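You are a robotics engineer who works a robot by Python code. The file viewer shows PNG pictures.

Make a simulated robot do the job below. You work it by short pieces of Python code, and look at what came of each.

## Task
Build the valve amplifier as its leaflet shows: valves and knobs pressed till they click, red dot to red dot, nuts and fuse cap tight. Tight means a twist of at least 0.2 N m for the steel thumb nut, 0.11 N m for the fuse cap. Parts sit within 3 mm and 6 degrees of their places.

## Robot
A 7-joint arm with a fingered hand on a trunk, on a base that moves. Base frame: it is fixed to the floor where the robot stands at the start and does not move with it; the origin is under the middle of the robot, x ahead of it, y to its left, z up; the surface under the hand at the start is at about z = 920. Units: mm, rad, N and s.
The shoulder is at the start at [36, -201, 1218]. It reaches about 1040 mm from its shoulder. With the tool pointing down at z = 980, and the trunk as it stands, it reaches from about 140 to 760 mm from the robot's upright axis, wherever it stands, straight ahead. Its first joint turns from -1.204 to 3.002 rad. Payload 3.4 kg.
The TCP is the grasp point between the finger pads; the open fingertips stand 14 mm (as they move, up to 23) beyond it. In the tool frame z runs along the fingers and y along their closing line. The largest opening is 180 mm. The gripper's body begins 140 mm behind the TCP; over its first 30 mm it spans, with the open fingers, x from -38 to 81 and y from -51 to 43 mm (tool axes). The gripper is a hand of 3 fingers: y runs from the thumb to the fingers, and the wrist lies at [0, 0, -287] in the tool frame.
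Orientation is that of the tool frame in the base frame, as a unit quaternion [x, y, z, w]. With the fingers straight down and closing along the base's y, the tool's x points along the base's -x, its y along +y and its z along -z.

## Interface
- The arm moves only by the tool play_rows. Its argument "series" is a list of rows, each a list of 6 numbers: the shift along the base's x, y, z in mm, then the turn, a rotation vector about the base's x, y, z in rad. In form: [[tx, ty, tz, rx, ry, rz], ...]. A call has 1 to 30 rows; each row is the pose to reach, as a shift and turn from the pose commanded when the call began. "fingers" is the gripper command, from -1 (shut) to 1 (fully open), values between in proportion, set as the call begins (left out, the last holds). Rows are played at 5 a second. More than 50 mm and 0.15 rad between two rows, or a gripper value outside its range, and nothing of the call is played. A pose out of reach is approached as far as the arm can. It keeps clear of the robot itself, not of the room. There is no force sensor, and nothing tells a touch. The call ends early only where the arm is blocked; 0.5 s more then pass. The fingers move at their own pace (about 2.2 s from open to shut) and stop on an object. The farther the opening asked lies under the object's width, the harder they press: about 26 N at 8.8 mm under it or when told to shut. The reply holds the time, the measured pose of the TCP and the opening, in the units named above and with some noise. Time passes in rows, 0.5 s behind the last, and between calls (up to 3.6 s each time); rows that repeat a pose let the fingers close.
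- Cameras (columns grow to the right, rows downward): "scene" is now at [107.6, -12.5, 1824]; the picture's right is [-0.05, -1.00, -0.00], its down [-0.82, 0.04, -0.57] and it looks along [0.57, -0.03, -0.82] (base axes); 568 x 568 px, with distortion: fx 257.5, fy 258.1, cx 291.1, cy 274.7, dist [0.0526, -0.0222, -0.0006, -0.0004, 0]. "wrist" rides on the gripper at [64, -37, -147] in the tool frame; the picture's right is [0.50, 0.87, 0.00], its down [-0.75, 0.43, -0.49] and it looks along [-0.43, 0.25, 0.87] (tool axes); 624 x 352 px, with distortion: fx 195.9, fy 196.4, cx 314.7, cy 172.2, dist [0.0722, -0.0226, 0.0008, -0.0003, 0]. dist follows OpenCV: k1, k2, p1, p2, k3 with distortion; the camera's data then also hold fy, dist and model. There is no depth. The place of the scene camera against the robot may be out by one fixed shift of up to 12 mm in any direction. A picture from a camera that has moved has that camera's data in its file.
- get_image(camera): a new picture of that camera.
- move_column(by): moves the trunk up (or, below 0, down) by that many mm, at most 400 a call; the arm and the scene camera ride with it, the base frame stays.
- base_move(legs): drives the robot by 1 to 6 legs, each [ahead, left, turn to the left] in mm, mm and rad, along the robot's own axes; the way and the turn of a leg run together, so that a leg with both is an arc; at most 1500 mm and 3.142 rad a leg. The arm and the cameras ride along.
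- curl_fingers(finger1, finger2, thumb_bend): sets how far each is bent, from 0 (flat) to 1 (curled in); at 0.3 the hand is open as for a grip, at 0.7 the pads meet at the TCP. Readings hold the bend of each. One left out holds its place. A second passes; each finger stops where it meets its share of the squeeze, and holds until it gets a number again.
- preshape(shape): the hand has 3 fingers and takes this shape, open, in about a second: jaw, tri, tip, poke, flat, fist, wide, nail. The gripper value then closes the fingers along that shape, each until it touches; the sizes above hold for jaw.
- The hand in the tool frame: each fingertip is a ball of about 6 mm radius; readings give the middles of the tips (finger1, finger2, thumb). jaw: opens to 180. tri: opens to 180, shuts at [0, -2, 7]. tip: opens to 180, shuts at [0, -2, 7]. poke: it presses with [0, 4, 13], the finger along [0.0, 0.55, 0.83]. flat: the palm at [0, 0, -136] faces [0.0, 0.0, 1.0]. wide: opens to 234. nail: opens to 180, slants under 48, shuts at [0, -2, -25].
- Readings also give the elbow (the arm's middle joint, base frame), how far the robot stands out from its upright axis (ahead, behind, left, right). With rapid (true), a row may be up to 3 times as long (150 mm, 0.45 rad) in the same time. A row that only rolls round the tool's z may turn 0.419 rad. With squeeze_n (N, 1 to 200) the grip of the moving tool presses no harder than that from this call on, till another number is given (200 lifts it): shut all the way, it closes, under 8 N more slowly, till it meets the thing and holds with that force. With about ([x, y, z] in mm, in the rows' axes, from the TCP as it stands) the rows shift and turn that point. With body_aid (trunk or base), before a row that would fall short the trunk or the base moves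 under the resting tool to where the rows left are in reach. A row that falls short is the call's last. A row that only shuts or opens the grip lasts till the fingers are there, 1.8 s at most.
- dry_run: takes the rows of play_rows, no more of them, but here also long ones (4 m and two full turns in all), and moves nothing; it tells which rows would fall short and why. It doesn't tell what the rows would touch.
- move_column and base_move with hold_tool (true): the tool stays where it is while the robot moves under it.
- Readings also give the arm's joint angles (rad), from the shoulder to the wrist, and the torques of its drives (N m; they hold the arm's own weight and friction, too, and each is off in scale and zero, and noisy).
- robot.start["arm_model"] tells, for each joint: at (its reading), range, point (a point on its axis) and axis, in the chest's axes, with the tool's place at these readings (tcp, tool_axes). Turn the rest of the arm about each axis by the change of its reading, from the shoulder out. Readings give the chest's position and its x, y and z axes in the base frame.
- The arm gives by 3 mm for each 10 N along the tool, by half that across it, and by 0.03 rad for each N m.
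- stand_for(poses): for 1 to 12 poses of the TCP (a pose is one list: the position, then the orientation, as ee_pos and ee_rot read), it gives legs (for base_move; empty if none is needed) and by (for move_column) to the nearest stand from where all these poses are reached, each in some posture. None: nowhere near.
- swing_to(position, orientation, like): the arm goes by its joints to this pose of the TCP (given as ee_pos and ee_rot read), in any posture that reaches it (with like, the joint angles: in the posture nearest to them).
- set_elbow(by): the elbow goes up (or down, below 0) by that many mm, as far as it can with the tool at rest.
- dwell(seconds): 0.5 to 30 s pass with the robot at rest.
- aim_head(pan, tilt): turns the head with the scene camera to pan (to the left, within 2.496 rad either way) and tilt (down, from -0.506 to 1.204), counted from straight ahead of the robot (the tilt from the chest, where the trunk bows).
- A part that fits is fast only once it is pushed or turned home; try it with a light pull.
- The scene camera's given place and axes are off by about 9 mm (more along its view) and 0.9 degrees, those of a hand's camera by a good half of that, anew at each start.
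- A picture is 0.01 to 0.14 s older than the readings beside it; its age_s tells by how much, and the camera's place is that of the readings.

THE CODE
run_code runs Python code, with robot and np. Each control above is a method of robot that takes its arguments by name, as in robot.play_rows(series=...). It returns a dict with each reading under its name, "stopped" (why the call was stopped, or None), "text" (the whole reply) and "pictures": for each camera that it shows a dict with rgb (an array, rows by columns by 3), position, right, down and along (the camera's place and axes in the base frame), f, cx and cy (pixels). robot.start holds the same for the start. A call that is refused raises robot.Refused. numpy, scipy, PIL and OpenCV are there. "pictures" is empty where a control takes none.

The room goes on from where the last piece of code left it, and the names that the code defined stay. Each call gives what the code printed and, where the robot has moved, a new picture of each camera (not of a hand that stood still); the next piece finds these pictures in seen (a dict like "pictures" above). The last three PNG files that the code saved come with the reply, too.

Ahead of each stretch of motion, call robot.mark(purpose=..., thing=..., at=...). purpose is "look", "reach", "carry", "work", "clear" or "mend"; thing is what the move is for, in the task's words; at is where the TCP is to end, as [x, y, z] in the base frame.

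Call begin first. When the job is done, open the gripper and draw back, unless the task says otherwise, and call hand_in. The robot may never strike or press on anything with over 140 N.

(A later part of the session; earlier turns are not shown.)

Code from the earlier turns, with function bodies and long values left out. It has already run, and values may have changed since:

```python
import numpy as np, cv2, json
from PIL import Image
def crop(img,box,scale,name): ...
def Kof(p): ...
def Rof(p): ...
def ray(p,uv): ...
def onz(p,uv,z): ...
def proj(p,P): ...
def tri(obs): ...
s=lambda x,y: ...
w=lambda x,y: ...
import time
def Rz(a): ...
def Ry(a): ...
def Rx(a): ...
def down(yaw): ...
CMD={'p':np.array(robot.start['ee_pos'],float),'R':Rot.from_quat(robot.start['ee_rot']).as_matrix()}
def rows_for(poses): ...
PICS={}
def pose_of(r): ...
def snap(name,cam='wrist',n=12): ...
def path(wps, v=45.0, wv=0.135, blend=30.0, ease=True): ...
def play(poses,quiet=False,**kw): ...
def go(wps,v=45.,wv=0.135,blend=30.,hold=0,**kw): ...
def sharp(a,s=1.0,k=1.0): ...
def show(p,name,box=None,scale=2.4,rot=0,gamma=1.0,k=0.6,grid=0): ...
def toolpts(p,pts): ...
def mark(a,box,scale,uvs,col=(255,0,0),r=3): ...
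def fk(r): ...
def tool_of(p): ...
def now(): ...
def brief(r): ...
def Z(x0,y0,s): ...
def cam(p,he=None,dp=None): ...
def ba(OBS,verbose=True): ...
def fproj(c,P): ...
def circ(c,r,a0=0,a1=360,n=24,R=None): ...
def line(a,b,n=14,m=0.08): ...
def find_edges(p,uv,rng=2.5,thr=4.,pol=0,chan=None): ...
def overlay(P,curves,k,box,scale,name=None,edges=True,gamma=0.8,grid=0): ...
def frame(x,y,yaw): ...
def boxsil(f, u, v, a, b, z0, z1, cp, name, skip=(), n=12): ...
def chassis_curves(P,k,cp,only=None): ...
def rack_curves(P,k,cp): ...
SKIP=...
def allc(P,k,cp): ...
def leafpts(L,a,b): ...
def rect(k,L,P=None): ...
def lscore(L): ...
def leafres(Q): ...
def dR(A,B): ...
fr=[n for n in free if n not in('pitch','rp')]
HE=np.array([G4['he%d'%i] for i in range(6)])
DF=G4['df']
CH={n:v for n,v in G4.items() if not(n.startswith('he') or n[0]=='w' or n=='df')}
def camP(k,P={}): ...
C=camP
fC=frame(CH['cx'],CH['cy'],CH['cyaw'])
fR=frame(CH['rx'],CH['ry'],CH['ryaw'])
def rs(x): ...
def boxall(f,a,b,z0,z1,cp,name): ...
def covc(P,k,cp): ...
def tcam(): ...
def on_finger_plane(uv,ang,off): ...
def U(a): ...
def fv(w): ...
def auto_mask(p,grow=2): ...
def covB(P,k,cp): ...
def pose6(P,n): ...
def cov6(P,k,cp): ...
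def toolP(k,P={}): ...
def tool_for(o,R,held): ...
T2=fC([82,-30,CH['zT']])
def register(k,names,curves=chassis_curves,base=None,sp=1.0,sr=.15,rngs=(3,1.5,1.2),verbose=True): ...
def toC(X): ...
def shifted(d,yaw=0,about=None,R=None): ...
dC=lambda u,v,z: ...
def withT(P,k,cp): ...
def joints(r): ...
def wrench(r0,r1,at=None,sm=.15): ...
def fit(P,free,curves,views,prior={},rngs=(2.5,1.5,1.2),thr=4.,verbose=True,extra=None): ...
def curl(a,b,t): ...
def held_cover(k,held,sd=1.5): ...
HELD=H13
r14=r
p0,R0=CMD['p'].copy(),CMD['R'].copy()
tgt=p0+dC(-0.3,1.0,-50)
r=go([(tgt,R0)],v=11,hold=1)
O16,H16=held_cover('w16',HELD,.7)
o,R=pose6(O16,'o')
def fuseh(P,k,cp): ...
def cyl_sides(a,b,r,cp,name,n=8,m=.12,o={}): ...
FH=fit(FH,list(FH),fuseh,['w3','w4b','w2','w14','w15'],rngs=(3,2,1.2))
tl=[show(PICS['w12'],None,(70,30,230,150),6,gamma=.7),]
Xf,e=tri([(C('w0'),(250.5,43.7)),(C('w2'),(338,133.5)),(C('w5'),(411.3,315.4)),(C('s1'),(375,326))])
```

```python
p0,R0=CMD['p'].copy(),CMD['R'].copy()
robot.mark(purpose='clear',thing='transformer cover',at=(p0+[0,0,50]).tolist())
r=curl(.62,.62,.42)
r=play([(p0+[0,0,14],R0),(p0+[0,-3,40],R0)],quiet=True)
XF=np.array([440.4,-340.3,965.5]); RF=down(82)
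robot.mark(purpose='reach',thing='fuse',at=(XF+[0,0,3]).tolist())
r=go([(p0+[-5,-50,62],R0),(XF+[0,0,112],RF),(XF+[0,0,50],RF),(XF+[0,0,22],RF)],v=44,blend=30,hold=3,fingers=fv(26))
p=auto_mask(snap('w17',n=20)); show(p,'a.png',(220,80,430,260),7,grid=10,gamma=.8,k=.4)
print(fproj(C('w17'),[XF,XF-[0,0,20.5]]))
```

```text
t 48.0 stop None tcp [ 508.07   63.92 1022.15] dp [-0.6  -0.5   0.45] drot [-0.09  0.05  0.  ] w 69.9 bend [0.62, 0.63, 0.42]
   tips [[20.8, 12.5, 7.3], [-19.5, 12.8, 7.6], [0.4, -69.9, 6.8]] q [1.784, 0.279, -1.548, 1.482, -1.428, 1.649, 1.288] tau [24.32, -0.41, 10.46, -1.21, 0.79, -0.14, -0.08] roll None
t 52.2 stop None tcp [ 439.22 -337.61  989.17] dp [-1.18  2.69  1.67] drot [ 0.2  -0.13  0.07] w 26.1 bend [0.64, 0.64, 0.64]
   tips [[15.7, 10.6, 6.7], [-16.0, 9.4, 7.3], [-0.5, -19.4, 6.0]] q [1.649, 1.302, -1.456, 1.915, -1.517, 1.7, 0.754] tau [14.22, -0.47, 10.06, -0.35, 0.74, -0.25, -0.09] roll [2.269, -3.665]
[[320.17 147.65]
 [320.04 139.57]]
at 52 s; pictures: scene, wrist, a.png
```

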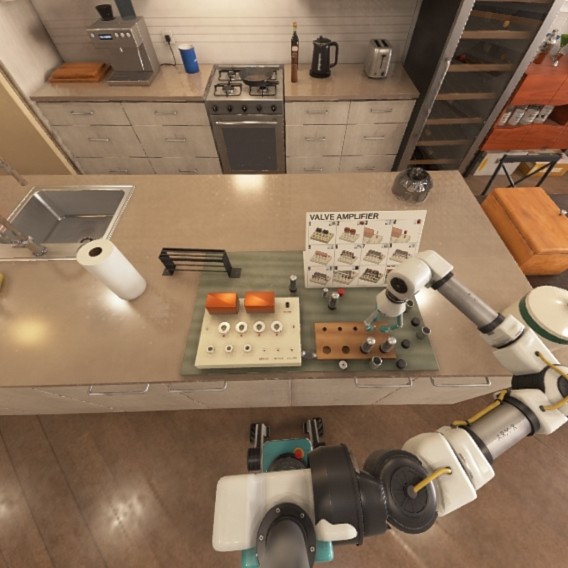

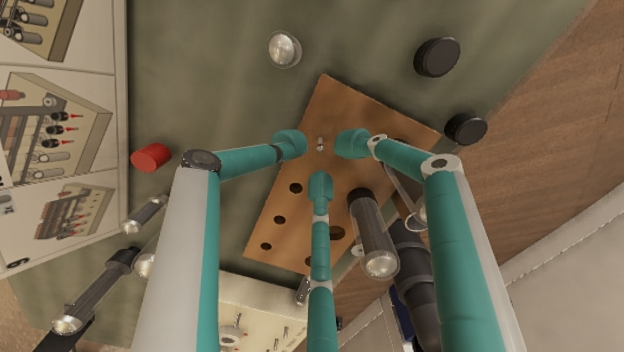

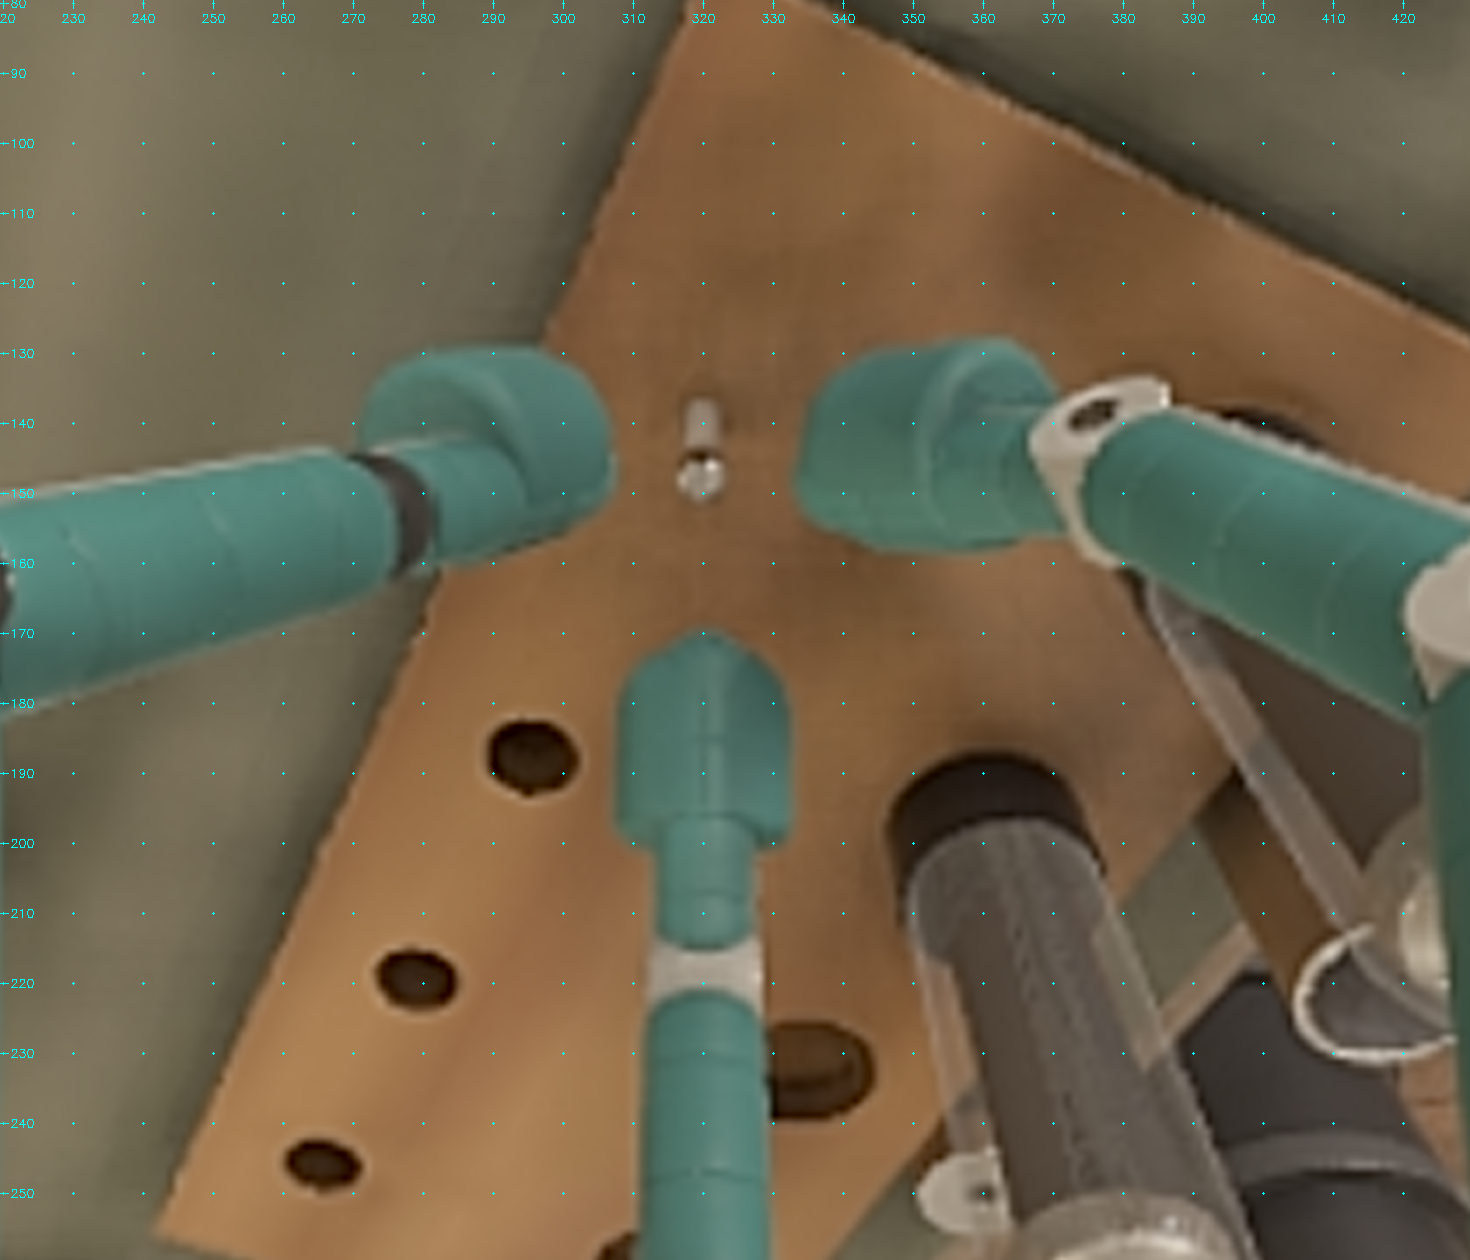

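```python
def both(P,k,cp):
    d=chassis_curves(P,k,cp); d.update(rack_curves(P,k,cp)); return d
def sel(k):
    names=PICS[k].get('reg')
    if k in SKIP: return allc
    return lambda P,k,cp:{n:v for n,v in both(P,k,cp).items() if any(n.startswith(s) for s in names)}
def readprior(k):
    # fused reading, as an offset from the camera's own reading, and its sd
    p=PICS[k]; Pc,Rc=tool_of(p); Pr,Rr=pose_of(p['read'])
    return np.r_[(Pr-Pc)/2,dR(Rr,Rc)*.4],np.array([.6,.6,.6,.11,.11,.11])*p.get('sdk',1)
def bigfit(P,glob,views,prior,rngs=(1.5,1.2),extra=None,extraviews=()):
    P=dict(P); allv=list(views)+list(extraviews)
    for k in allv:
        for i in range(6): P.setdefault('%s_%d'%(k,i),float(PICS[k].get('dp',np.zeros(6))[i]))
    names=list(glob)+['%s_%d'%(k,i) for k in allv for i in range(6)]; ix={n:i for i,n in enumerate(names)}; pri=dict(prior)
    for k in allv:
        m,s=readprior(k); pri.update({'%s_%d'%(k,i):(m[i],s[i]) for i in range(6)})
    def ev(P,k):
        c=camP(k,P); return {n:(fproj(c,v[0] if isinstance(v,tuple) else v),v[1] if isinstance(v,tuple) else {}) for n,v in sel(k)(P,k,c['position']).items() if (((v[0] if isinstance(v,tuple) else v)-c['position'])@c['along']).min()>20}
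    for rng in rngs:
        M={k:{n:find_edges(PICS[k],uv,rng,o.get('thr',4),o.get('pol',0),o.get('chan'))[:3]+(o.get('w',1),) for n,(uv,o) in ev(P,k).items()} for k in views}
        def rv(P,k):
            d=ev(P,k); return np.concatenate([((d[n][0]-e)*nn).sum(1)[ok]*w/.45 if n in d else np.zeros(ok.sum()) for n,(e,nn,ok,w) in M[k].items()])
        for it in range(3):
            H=np.zeros((len(names),)*2); g=np.zeros(len(names)); mad={}
            blocks=[(lambda Q,k=k:rv(Q,k),list(glob)+['%s_%d'%(k,i) for i in range(6)],k) for k in views]
            if extra: blocks.append((extra[0],[n for n in names if n in extra[1] or n.split('_')[0] in extra[1]],'extra'))
            for f,ns,k in blocks:
                r0=f(P); J=np.stack([(f({**P,n:P[n]+1e-3})-r0)/1e-3 for n in ns],1); w=1/(1+(r0/.8)**2); ii=[ix[n] for n in ns]
                H[np.ix_(ii,ii)]+=J.T@(J*w[:,None]); g[ii]+=J.T@(w*r0); mad[k]=round(1.48*np.median(abs(r0))*.45,2)
            for n,(m,s) in pri.items(): H[ix[n],ix[n]]+=1/s**2; g[ix[n]]+=(P[n]-m)/s**2
            H+=np.eye(len(H))*1e-4; d=-np.linalg.solve(H,g)
            for n in names: P[n]+=float(d[ix[n]])
    sd=np.sqrt(np.diag(np.linalg.inv(H))); print(' '.join('%s=%.2f(%.2f)'%(n,P[n],sd[ix[n]]) for n in glob)); print(mad)
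    for k in allv:
        dp=np.array([P['%s_%d'%(k,i)] for i in range(6)]); Pc,Rc=tool_of(PICS[k]); print(k,'vs fused',dp-readprior(k)[0],'vs cmd',Pc+dp[:3]-PICS[k]['cmd'][0],dR(Rc,PICS[k]['cmd'][1])+dp[3:])
    return P
PICS['w5']['reg']=['sh4','so4','H1','cR']; PICS['w12']['reg']=['sh2','sh3','sh4','so3','so4','d2','d3','d4','h1','h3','H1','H2','rB','rR']; PICS['w17']['reg']=['h1','h2','h3','H2','rR','rB','sh4','d4']
PICS['w1']['sdk']=1.8; PICS['w4']['sdk']=1.8
GB=dict(CH); GB.update({'he%d'%i:float(HE[i]*(1 if i<3 else 180/np.pi)) for i in range(6)}); GB['df']=DF
glob=[n for n in fr]+['rvR','lx','lt','ly','df']
VB=['w0','w2','w3','w4','w4b','w5','w7','w10','w11','w12','w14','w15','w16','w17']
t0=time.time(); prB={'he0':(0,4),'he1':(0,4),'he2':(0,4),'he3':(0,.5),'he4':(0,.5),'he5':(0,.5),'df':(0,.3)}
LE=(leafres,{'he0','he1','he2','he3','he4','he5','df','lx','lt','ly','w0','w1','w2'})
GB=bigfit(GB,glob,VB,prB,rngs=(2,1.2),extra=LE,extraviews=['w1']); print(time.time()-t0)
```

```text
cx=456.18(0.30) cy=95.23(0.27) cyaw=-2.82(0.06) zc=979.95(1.49) zs=991.72(1.49) Rs=19.85(0.06) Rh=9.49(0.04) ut=-71.82(0.15) vt=64.91(0.08) zt=992.22(1.49) Rth=6.98(0.04) ud=-25.57(0.14) Rd=3.71(0.09) uF=-118.56(0.17) vL=168.90(0.18) vR=-169.01(0.14) uT=81.91(0.10) vT1=100.23(0.15) vT2=-29.79(0.11) aT=23.35(0.06) bT=45.77(0.08) zT=1034.20(1.49) rx=445.76(0.34) ry=-219.96(0.29) ryaw=-2.83(0.07) zr=945.62(1.49) rh=7.46(0.06) ruH=-75.00(0.14) rvH=55.14(0.19) rpH=65.32(0.21) rH=13.95(0.06) ruB=25.01(0.13) ruF=-104.99(0.17) rvL=89.90(0.26) he0=-1.47(0.41) he1=-3.06(0.38) he2=1.80(1.51) he3=0.61(0.05) he4=0.48(0.05) he5=0.59(0.06) rvR=-175.53(0.27) lx=623.68(1.35) lt=30.34(0.18) ly=-2.82(0.17) df=-0.00(0.16)
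{'w0': np.float64(0.13), 'w2': np.float64(0.14), 'w3': np.float64(0.18), 'w4': np.float64(0.15), 'w4b': np.float64(0.15), 'w5': np.float64(0.17), 'w7': np.float64(0.14), 'w10': np.float64(0.23), 'w11': np.float64(0.19), 'w12': np.float64(0.15), 'w14': np.float64(0.14), 'w15': np.float64(0.15), 'w16': np.float64(0.15), 'w17': np.float64(0.19), 'extra': np.float64(0.14)}
w0 vs fused [-0.15 -0.05 -0.02  0.    0.03  0.01] vs cmd [ 0.19 -0.32  0.08] [-0.06  0.02 -0.02]
w2 vs fused [-0.48  0.07 -0.08 -0.07 -0.02 -0.13] vs cmd [-1.67  0.02  1.35] [-0.07 -0.   -0.13]
w3 vs fused [ 0.46 -0.08  0.92  0.09 -0.06 -0.03] vs cmd [-3.02  1.56  0.87] [ 0.11  0.11 -0.08]
w4 vs fused [-0.03  0.25  0.76 -0.24 -0.12 -0.09] vs cmd [0.   1.18 1.01] [ 0.08  0.1  -0.07]
w4b vs fused [-0.49 -0.01  0.17 -0.01  0.02  0.01] vs cmd [-0.47  1.05  1.11] [ 0.43  0.19 -0.04]
w5 vs fused [ 0.14 -0.63 -0.55 -0.03 -0.1   0.07] vs cmd [-1.97  1.87 -0.33] [0.14 0.16 0.03]
w7 vs fused [-0.54 -0.16 -0.01  0.    0.03 -0.01] vs cmd [-1.81  0.16  1.8 ] [0.16 0.03 0.21]
w10 vs fused [ 0.31  0.17 -0.01  0.03  0.04  0.04] vs cmd [ 0.79 -0.39  1.43] [ 0.09 -0.28  0.12]
w11 vs fused [ 0.25 -0.09  0.39 -0.01  0.1   0.02] vs cmd [-1.08 -0.25  1.28] [ 0.22 -0.06  0.14]
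w12 vs fused [ 0.8  -0.15 -0.1  -0.02 -0.06  0.01] vs cmd [-1.75 -1.13  0.56] [-0.08 -0.03  0.18]
w14 vs fused [-0.18  0.32 -0.38  0.08 -0.06 -0.  ] vs cmd [-2.35  1.79  0.17] [ 0.47 -0.07  0.07]
w15 vs fused [-0.43 -0.21 -0.3   0.03 -0.    0.02] vs cmd [-0.91  0.48  0.01] [ 0.07  0.14 -0.11]
w16 vs fused [ 0.2   0.03  0.08 -0.01  0.03  0.03] vs cmd [-0.71  0.58  2.84] [ 0.08  0.07 -0.13]
w17 vs fused [-0.03  0.73 -0.11  0.03 -0.   -0.01] vs cmd [-2.07  2.18  1.22] [ 0.27 -0.16  0.03]
w1 vs fused [ 0.51 -0.03 -0.87 -0.06  0.08 -0.05] vs cmd [-0.95 -0.75  1.68] [-0.06  0.21 -0.08]
30.224223613739014
at 52 s; pictures: none, as the robot has not moved
```

```python
def adopt(GB,views):
    global HE,DF,CH,fC,fR
    HE=np.array([GB['he%d'%i] for i in range(6)]); HE[3:]*=np.pi/180; DF=GB['df']
    for k in views: PICS[k]['dp']=np.array([GB['%s_%d'%(k,i)] for i in range(6)])
    CH={n:v for n,v in GB.items() if not(n.startswith('he') or (n[0]=='w' and '_' in n) or n=='df')}
    fC=frame(CH['cx'],CH['cy'],CH['cyaw']); fR=frame(CH['rx'],CH['ry'],CH['ryaw'])
adopt(GB,VB+['w1'])
def ballsil(c,r,cp,n=24):
    v=np.array(c)-cp; v/=np.linalg.norm(v); a=np.cross(v,[0,1,0.1]); a/=np.linalg.norm(a); b=np.cross(v,a); t=np.linspace(0,2*np.pi,n,endpoint=False)[:,None]; return c+r*(a*np.cos(t)+b*np.sin(t))
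tc=tcam(); box=(285,120,355,190); a=show(PICS['w17'],None,box,16,gamma=.8,k=.3,grid=10)
for t in PICS['w17']['read']['fingertips']: mark(a,box,16,fproj(tc,ballsil(np.array(t),6,tc['position'])),(255,0,0),2)
mark(a,box,16,fproj(tc,[[0,0,z] for z in (0,7,14,24,44)]),(255,255,0),3)
Image.fromarray(a).save('a.png')
Xf,e=tri([(C('w0'),(250.5,43.7)),(C('w2'),(338,133.5)),(C('w5'),(411.3,315.4)),(C('w17'),(319.6,147.8))]); print(Xf,e)
Pt,Rt=toolP('w17'); print('tcp',Pt,'fuse top',onz(C('w17'),(319.6,147.8),Xf[2]),'foot',onz(C('w17'),(319.7,139.3),CH['zr']),'rack spot',fR([0,-120,0]))
FH=fit(FH,list(FH),fuseh,['w3','w4b','w2','w14','w15','w12','w5'],rngs=(2,1.2)); print(toC([FH['fx'],FH['fy'],FH['fz']]))
```

```text
[ 439.69 -340.03  964.96] [0.8, 0.3, 0.4, 0.3]
tcp [ 438.33 -338.12  988.72] fuse top [ 439.9  -339.75  964.96] foot [ 440.09 -340.67  945.62] rack spot [ 439.83 -339.81    0.  ]
n 290 mad px 0.34 fx=531.65(0.03) fy=-36.50(0.03) fz=1001.90(0.08) fR=6.75(0.03) fr=3.66(0.04)
[  81.86 -127.86 1001.9 ]
at 52 s; pictures: a.png
```

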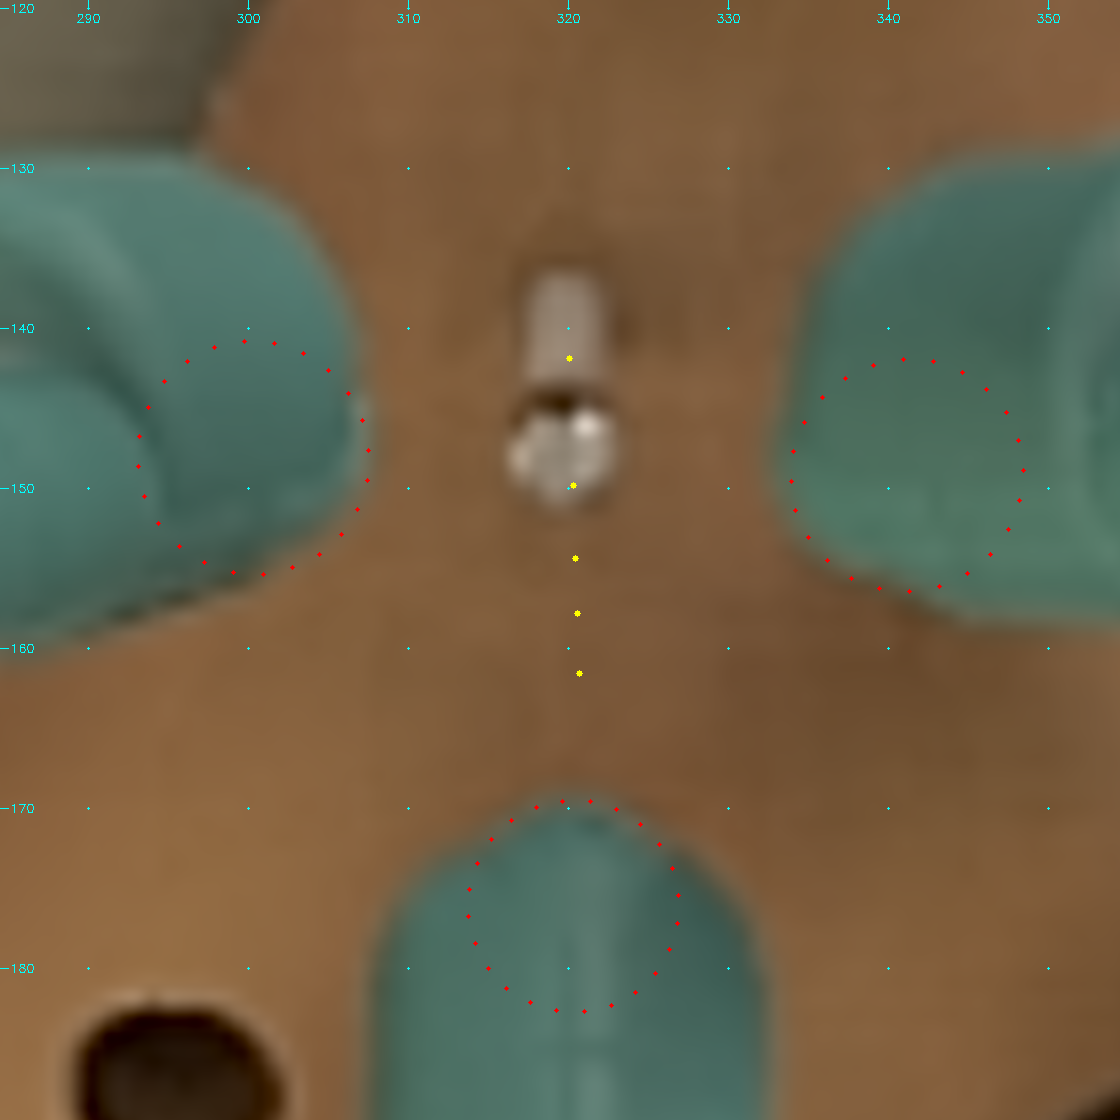

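```python
XF=np.array([439.9,-340.0,965.0])
g=np.array([440.8,-340.7,967.5])
r=play([(g+[0,0,12],RF),(g+[0,0,4],RF),(g,RF),(g,RF),(g,RF)],fingers=fv(16))
p=auto_mask(snap('w18',n=20))
register('w18',['h1','h2','h3','H2','rR','rB'],curves=both,sp=.7,sr=.12)
Pt,Rt=toolP('w18'); print(Pt,XF-Pt)
box=(285,120,355,190); a=show(p,None,box,12,gamma=.8,k=.3,grid=10); mark(a,box,12,fproj(tcam(),[[0,0,z] for z in (Pt[2]-965,Pt[2]-945.6)]),(255,255,0),3); Image.fromarray(a).save('a.png')
```

```text
t 53.6 stop None tcp [ 440.25 -339.71  969.68] dp [-0.55  0.99  2.18] drot [ 0.26 -0.09  0.03] w 17.5 bend [0.66, 0.66, 0.66]
   tips [[12.9, 7.0, 7.3], [-12.9, 7.1, 7.6], [-0.5, -14.1, 7.0]] q [1.616, 1.307, -1.468, 1.915, -1.541, 1.662, 0.749] tau [14.53, -0.13, 10.24, -0.05, 0.8, -0.17, 0.0] roll [2.269, -3.665]
n 84 mad px 0.23 w18_0=-0.35(0.11) w18_1=0.28(0.09) w18_2=-0.38(0.24) w18_3=-0.02(0.09) w18_4=-0.07(0.09) w18_5=-0.01(0.05)
[ 439.9  -339.43  969.29] [ 0.   -0.57 -4.29]
at 54 s; pictures: scene, wrist, a.png
```

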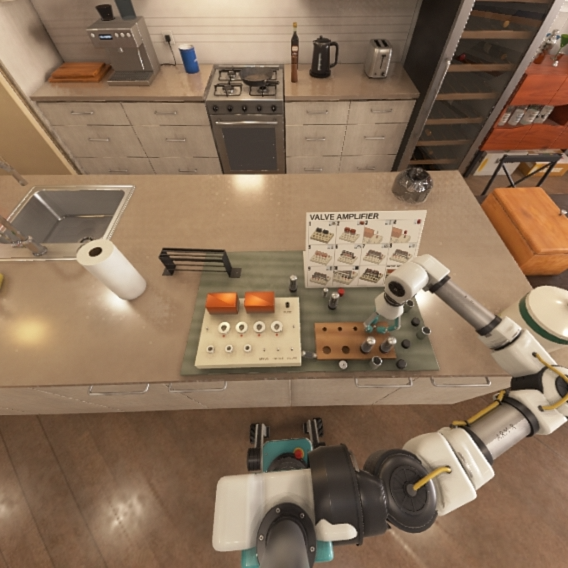

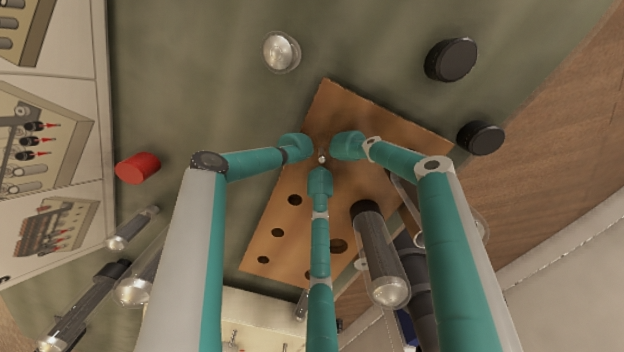

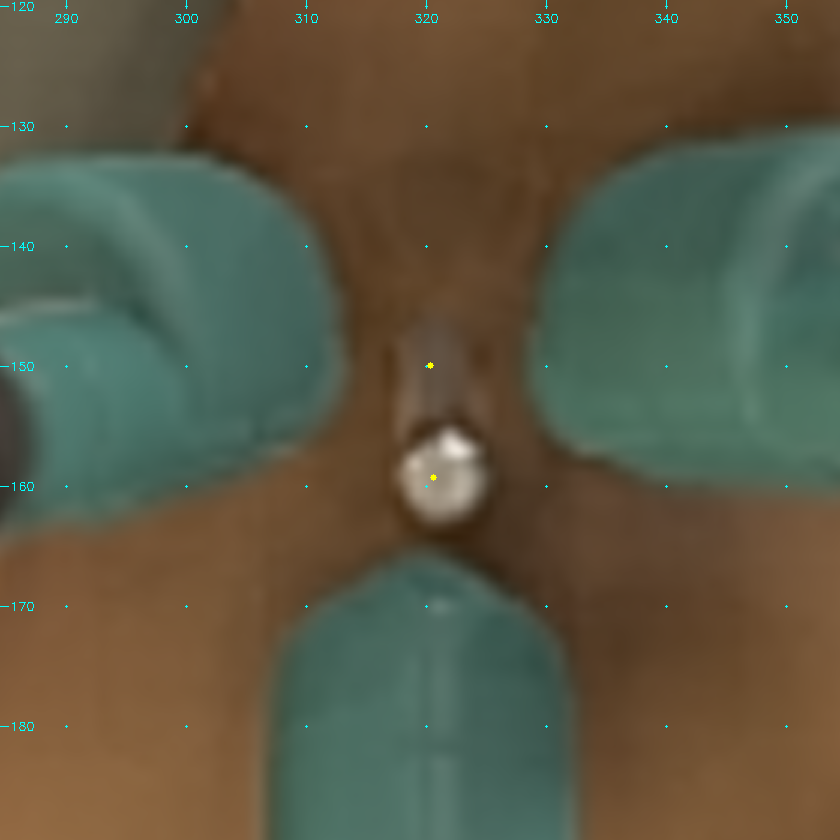

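```python
g=g+[0,-0.4,-2]
r=play([(g,RF)]*5,fingers=-1,squeeze_n=8)
p=auto_mask(snap('w19',n=20))
box=(285,120,355,190); a=show(p,None,box,12,gamma=.7,k=.3,grid=10); Image.fromarray(a).save('a.png')
```

```text
t 54.8 stop None tcp [ 439.86 -338.79  966.95] dp [-0.94  2.31  1.45] drot [ 0.25 -0.09  0.11] w 4.1 bend [0.7, 0.7, 0.69]
   tips [[5.4, 3.1, 7.1], [-6.0, 3.3, 7.1], [-0.2, -7.2, 6.2]] q [1.613, 1.311, -1.468, 1.918, -1.543, 1.658, 0.749] tau [13.83, 0.0, 10.46, 0.16, 0.77, -0.18, -0.07] roll [2.269, -3.665]
at 55 s; pictures: scene, wrist, a.png
```

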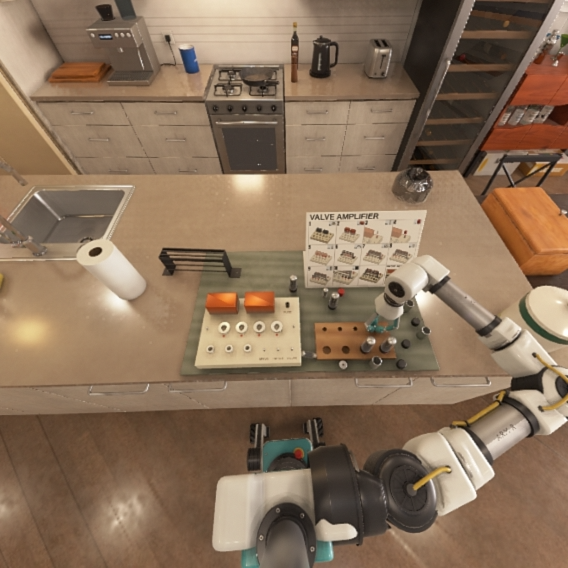

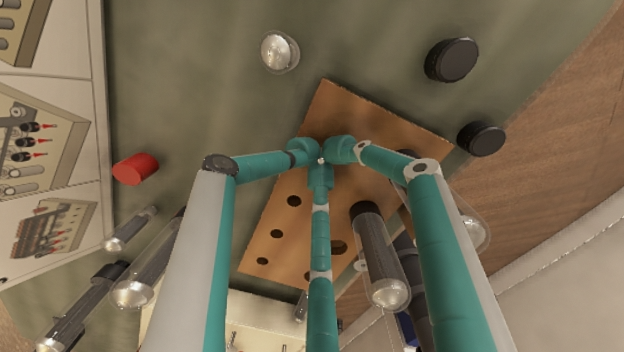

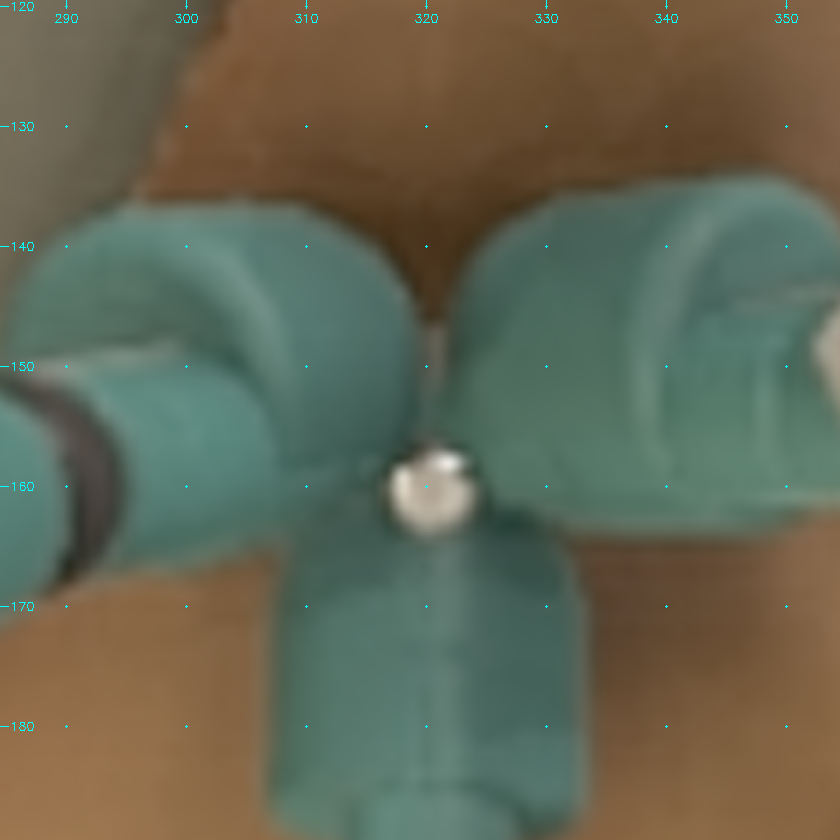

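```python
XH=np.array([FH['fx'],FH['fy'],FH['fz']]); RH=down(117)
robot.mark(purpose='carry',thing='fuse',at=(XH+[0,0,14]).tolist())
hov=XH+[0.9,-0.6,41]
ps=[(g+[0,0,z],RF) for z in (4,11,22)]; CMDs=dict(CMD); CMD['p']=ps[-1][0]
ps+=path([(g+[0,10,112],RF),(XH+[0,0,76],RH),(hov+[0,0,8],RH)],v=40,blend=25); CMD.update(CMDs)
ps+=[(hov+[0,0,3],RH),(hov,RH),(hov,RH),(hov,RH),(hov,RH)]
r=play(ps); r20=r
p=auto_mask(snap('w20',n=24)); show(p,'b.png',grid=0)
box=(285,110,355,180); a=show(p,None,box,12,gamma=.7,k=.3,grid=10); Image.fromarray(a).save('a.png')
```

```text
t 59.1 stop None tcp [ 531.8   -35.88 1043.67] dp [-0.74  1.22  0.78] drot [ 0.11 -0.19  0.08] w 4.2 bend [0.7, 0.7, 0.69]
   tips [[6.1, 3.8, 6.9], [-5.4, 2.9, 7.0], [-0.2, -7.2, 6.2]] q [1.778, 0.499, -1.501, 1.545, -1.442, 1.716, 0.588] tau [23.87, -1.4, 10.71, -0.93, 0.8, -0.14, -0.08] roll [2.443, -3.491]
at 59 s; pictures: scene, wrist, b.png, a.png
```

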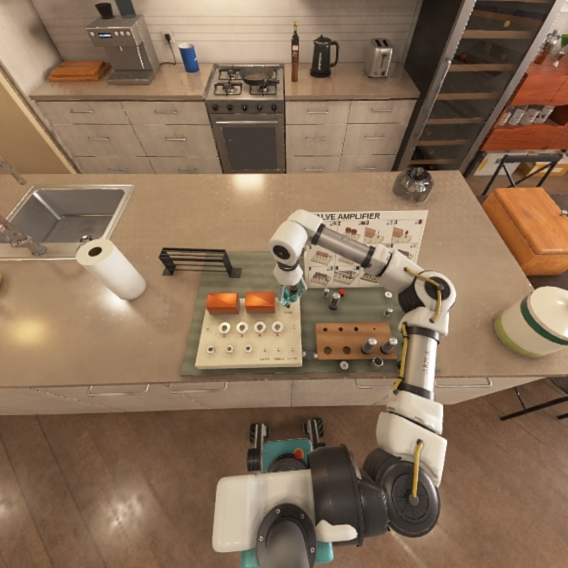

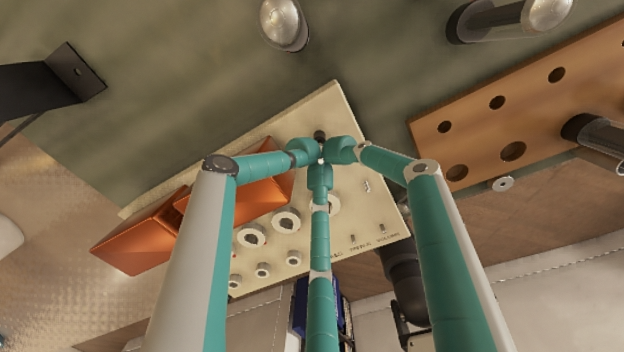

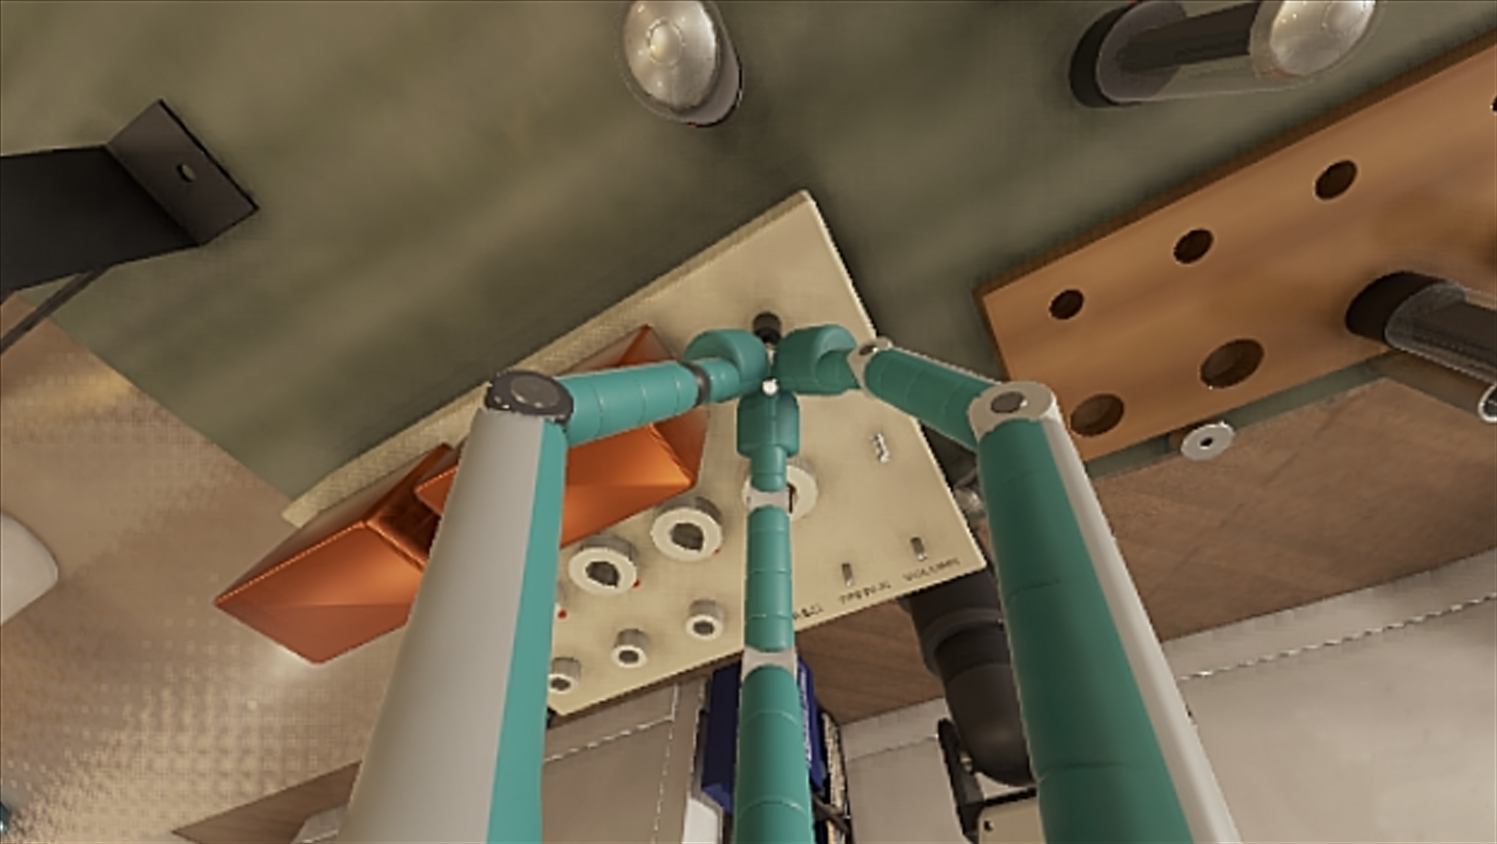

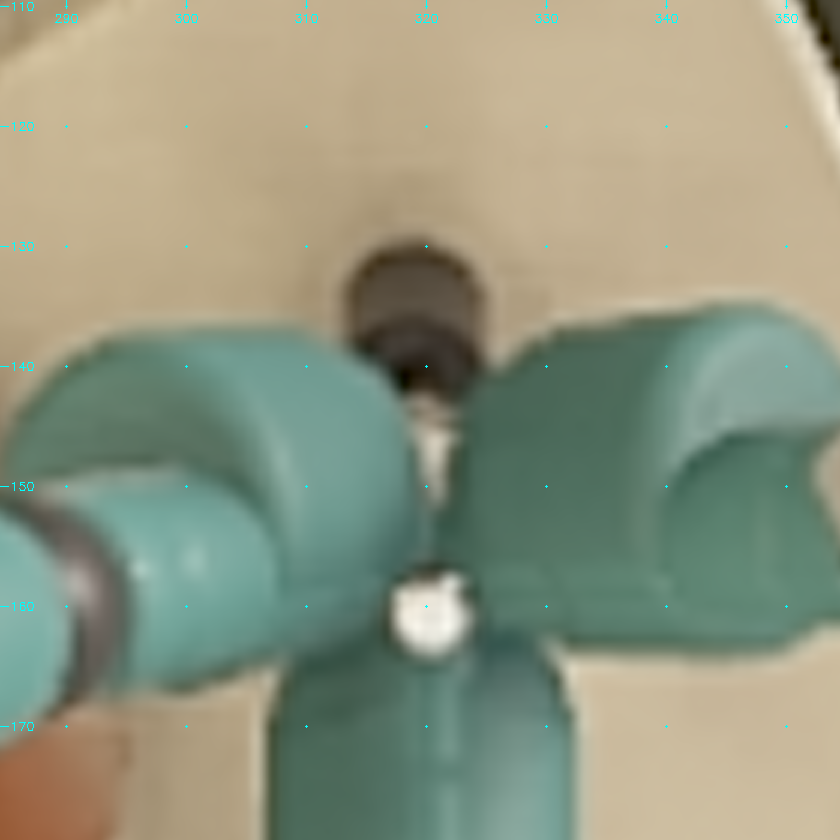

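```python
def both2(P,k,cp):
    d=both(P,k,cp); d.update(fuseh({**FH,**P} if 'fx' in P else FH,k,cp)); d['fs0']=circ([FH['fx'],FH['fy'],CH['zc']],FH['fR'],np.degrees(np.arctan2(cp[1]-FH['fy'],cp[0]-FH['fx']))-70,np.degrees(np.arctan2(cp[1]-FH['fy'],cp[0]-FH['fx']))+70,10); return d
register('w20',['sh2','sh3','so2','so3','th2','th3','cR','h','H1','H2','fs'],curves=both2,sp=.7,sr=.12)
overlay(register.P,register.cf,'w20',(220,60,600,310),4,'b.png')
Pt,Rt=toolP('w20'); print('tcp',Pt,'axis',Rt[:,2],'holder in tool',Rt.T@(XH-Pt))
tc=tcam(); u=np.r_[tc['position'][:2]/np.linalg.norm(tc['position'][:2]),0]
for L in (28,30,32): print(L,fproj(tc,[u*3+[0,0,2+L],[0,0,2+L]]).tolist())
print('top',fproj(tc,[[0,0,1],[0,0,2],[0,0,3]]))
box=(305,125,335,170); a=show(p,None,box,22,gamma=.6,k=.5,grid=5); b=a.copy()
mark(b,box,22,fproj(tc,circ([0,0,32],3)),(255,255,0),2); mark(b,box,22,fproj(tc,circ([0,0,2],3)),(255,255,0),2); mark(b,box,22,fproj(C('w20'),np.r_[circ(XH,3.66),circ(XH,6.75)]),(0,255,0),2)
Image.fromarray(np.hstack([a,b])).save('a.png')
snap('s20','scene',n=30); u=fproj(C('s20'),XH)[0].astype(int); show(PICS['s20'],'c.png',(u[0]-20,u[1]-20,u[0]+20,u[1]+15),20,gamma=.8)
```

```text
n 177 mad px 0.23 w20_0=-0.54(0.11) w20_1=-1.77(0.13) w20_2=0.32(0.15) w20_3=0.02(0.03) w20_4=0.02(0.07) w20_5=0.03(0.03)
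tcp [ 531.26  -37.65 1043.99] axis [ 0.  0. -1.] holder in tool [-0.82 -0.71 42.1 ]
28 [[320.19033073664934, 144.4077225432896], [320.27630040235226, 147.3362201329766]]
30 [[320.16706254752756, 143.61413927965856], [320.2524089673301, 146.52294109989478]]
32 [[320.144222936492, 142.83477329545127], [320.2289550635821, 145.72413152116462]]
top [[320.68 161.04]
 [320.66 160.5 ]
 [320.65 159.96]]
at 59 s; pictures: b.png, a.png, c.png
```

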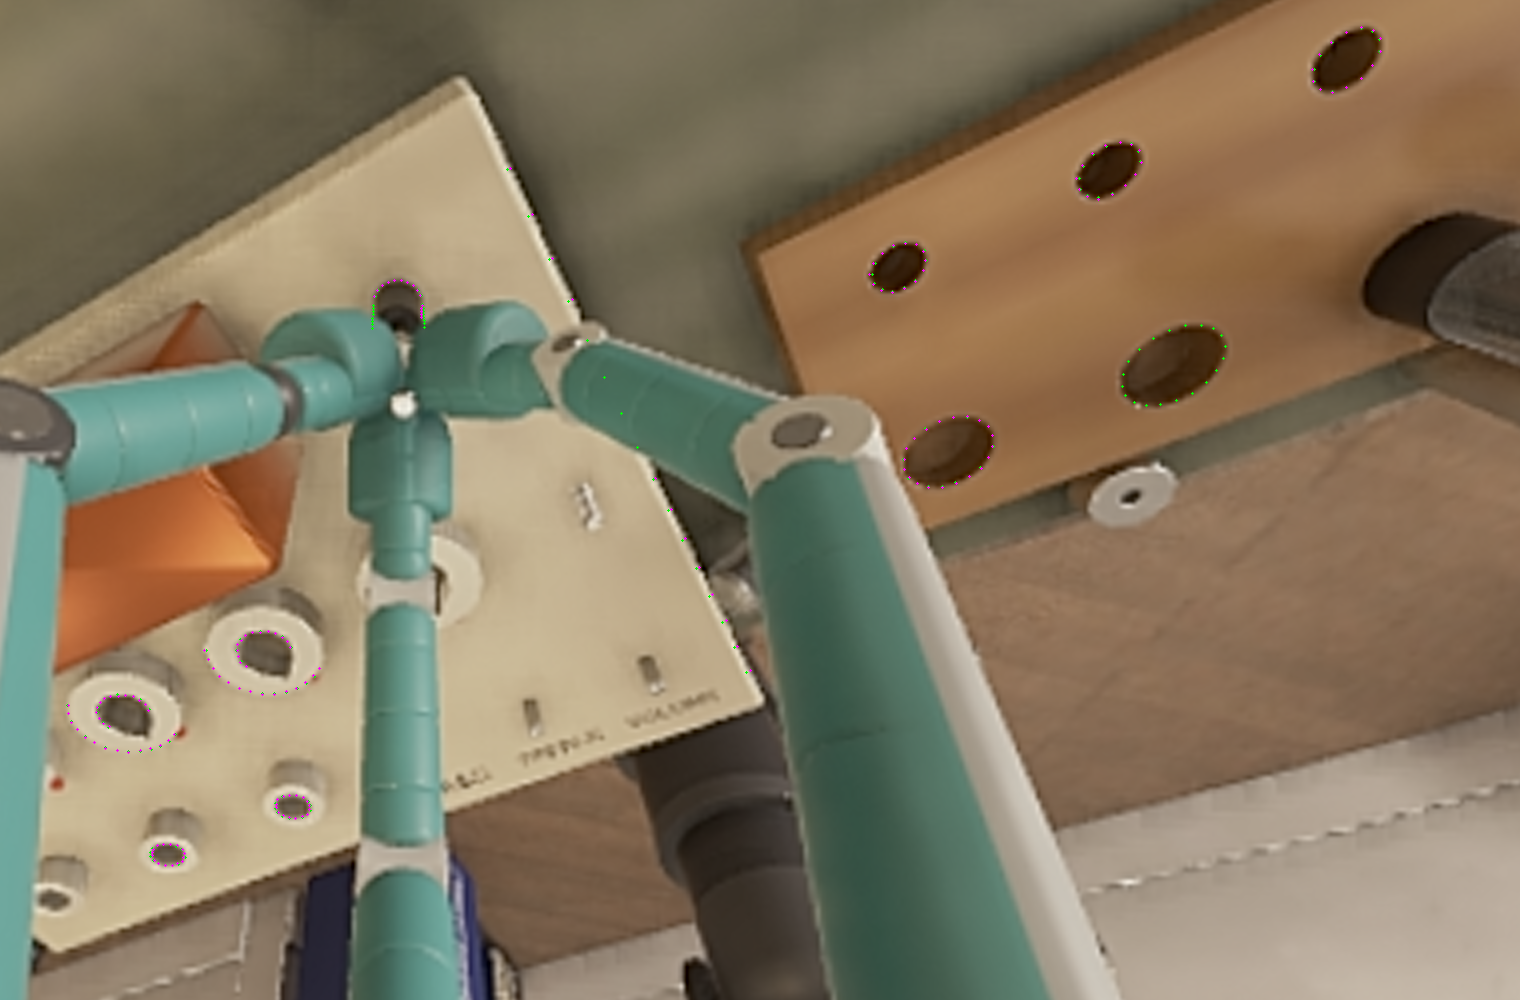

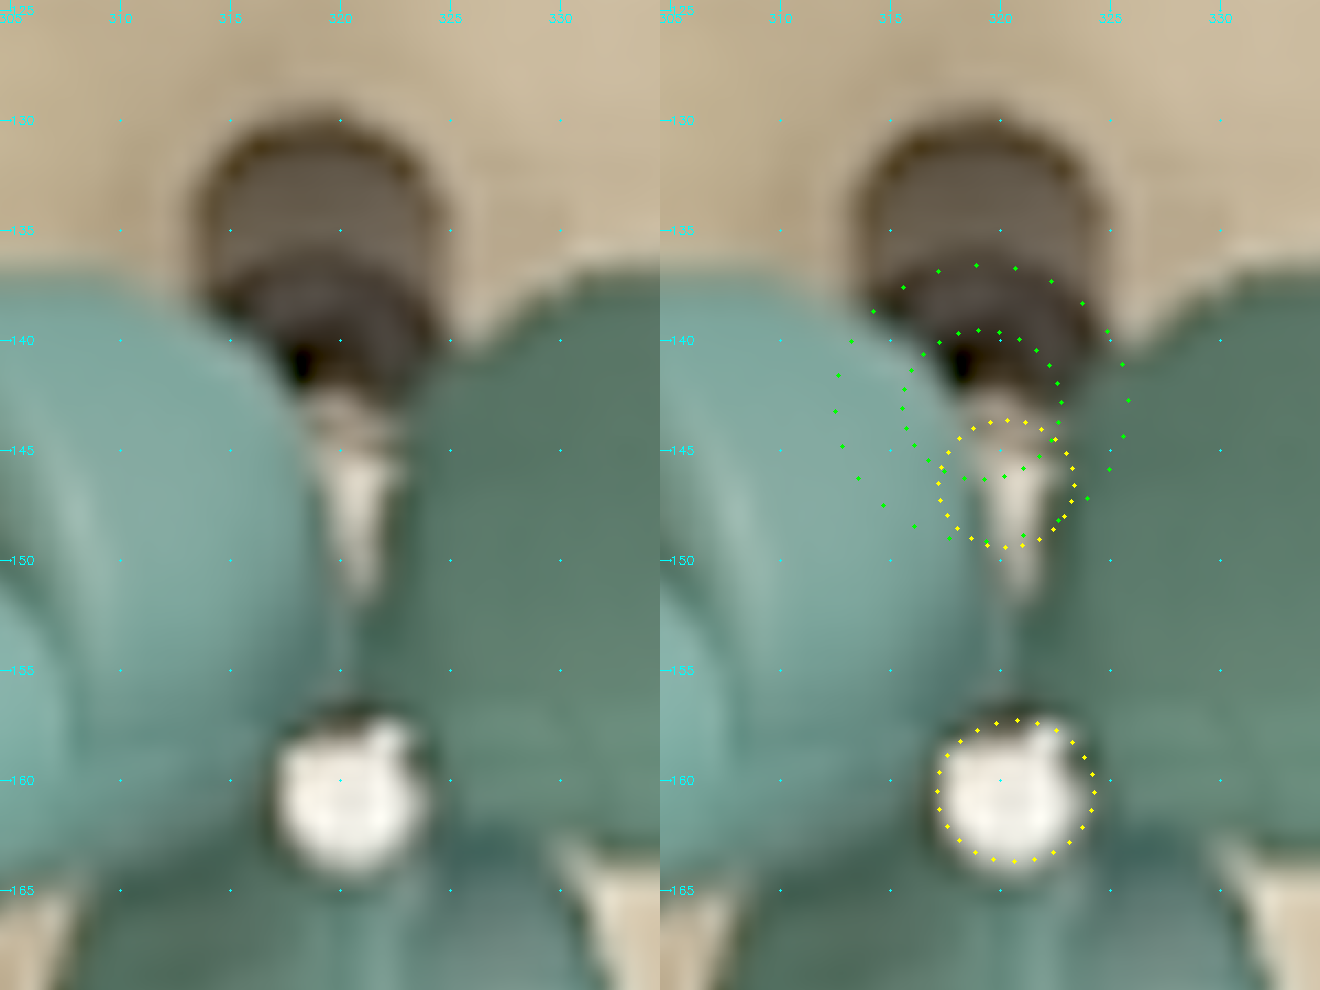

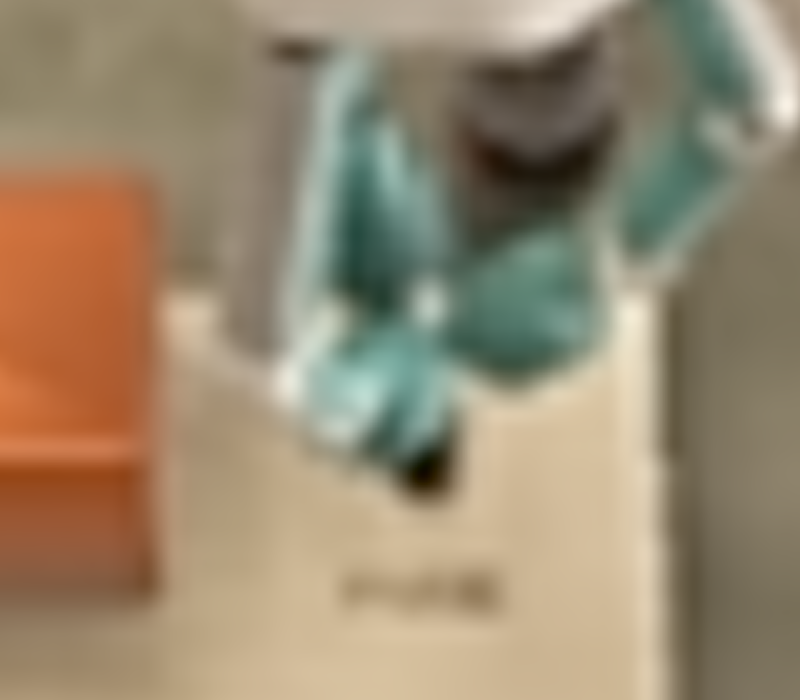

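```python
g=CMD['p']+[0.3,0.9,-6]
r=play([(g+[0,0,2],RH),(g,RH),(g,RH)]); r21=r
p=auto_mask(snap('w21',n=24))
register('w21',['sh2','sh3','so2','so3','th2','th3','cR','h','H1','H2','fs'],curves=both2,sp=.7,sr=.12)
Pt,Rt=toolP('w21'); print('tcp',Pt,'offset',XH-Pt,'holder in tool',Rt.T@(XH-Pt))
box=(305,125,335,170); a=show(p,None,box,18,gamma=.6,k=.5,grid=5); b=a.copy()
mark(b,box,18,fproj(tc,circ([0,0,34],3.15)),(255,255,0),2); mark(b,box,18,fproj(C('w21'),np.r_[circ(XH,3.66),circ(XH,6.75)]),(0,255,0),2)
Image.fromarray(np.hstack([a,b])).save('a.png')
```

```text
t 60.0 stop None tcp [ 532.07  -36.61 1038.15] dp [-0.77 -0.41  1.25] drot [ 0.05 -0.17  0.06] w 4.1 bend [0.7, 0.7, 0.69]
   tips [[5.7, 2.8, 6.3], [-5.4, 2.9, 7.0], [-0.4, -7.4, 7.1]] q [1.77, 0.497, -1.506, 1.546, -1.449, 1.707, 0.588] tau [23.12, -0.2, 10.26, -0.74, 0.72, -0.24, -0.11] roll [2.443, -3.491]
n 170 mad px 0.24 w21_0=-0.27(0.11) w21_1=0.52(0.13) w21_2=0.08(0.14) w21_3=0.02(0.03) w21_4=0.04(0.07) w21_5=0.11(0.03)
tcp [ 531.8   -36.1  1038.23] offset [ -0.15  -0.41 -36.33] holder in tool [ 0.29  0.42 36.33]
at 60 s; pictures: scene, wrist, a.png
```

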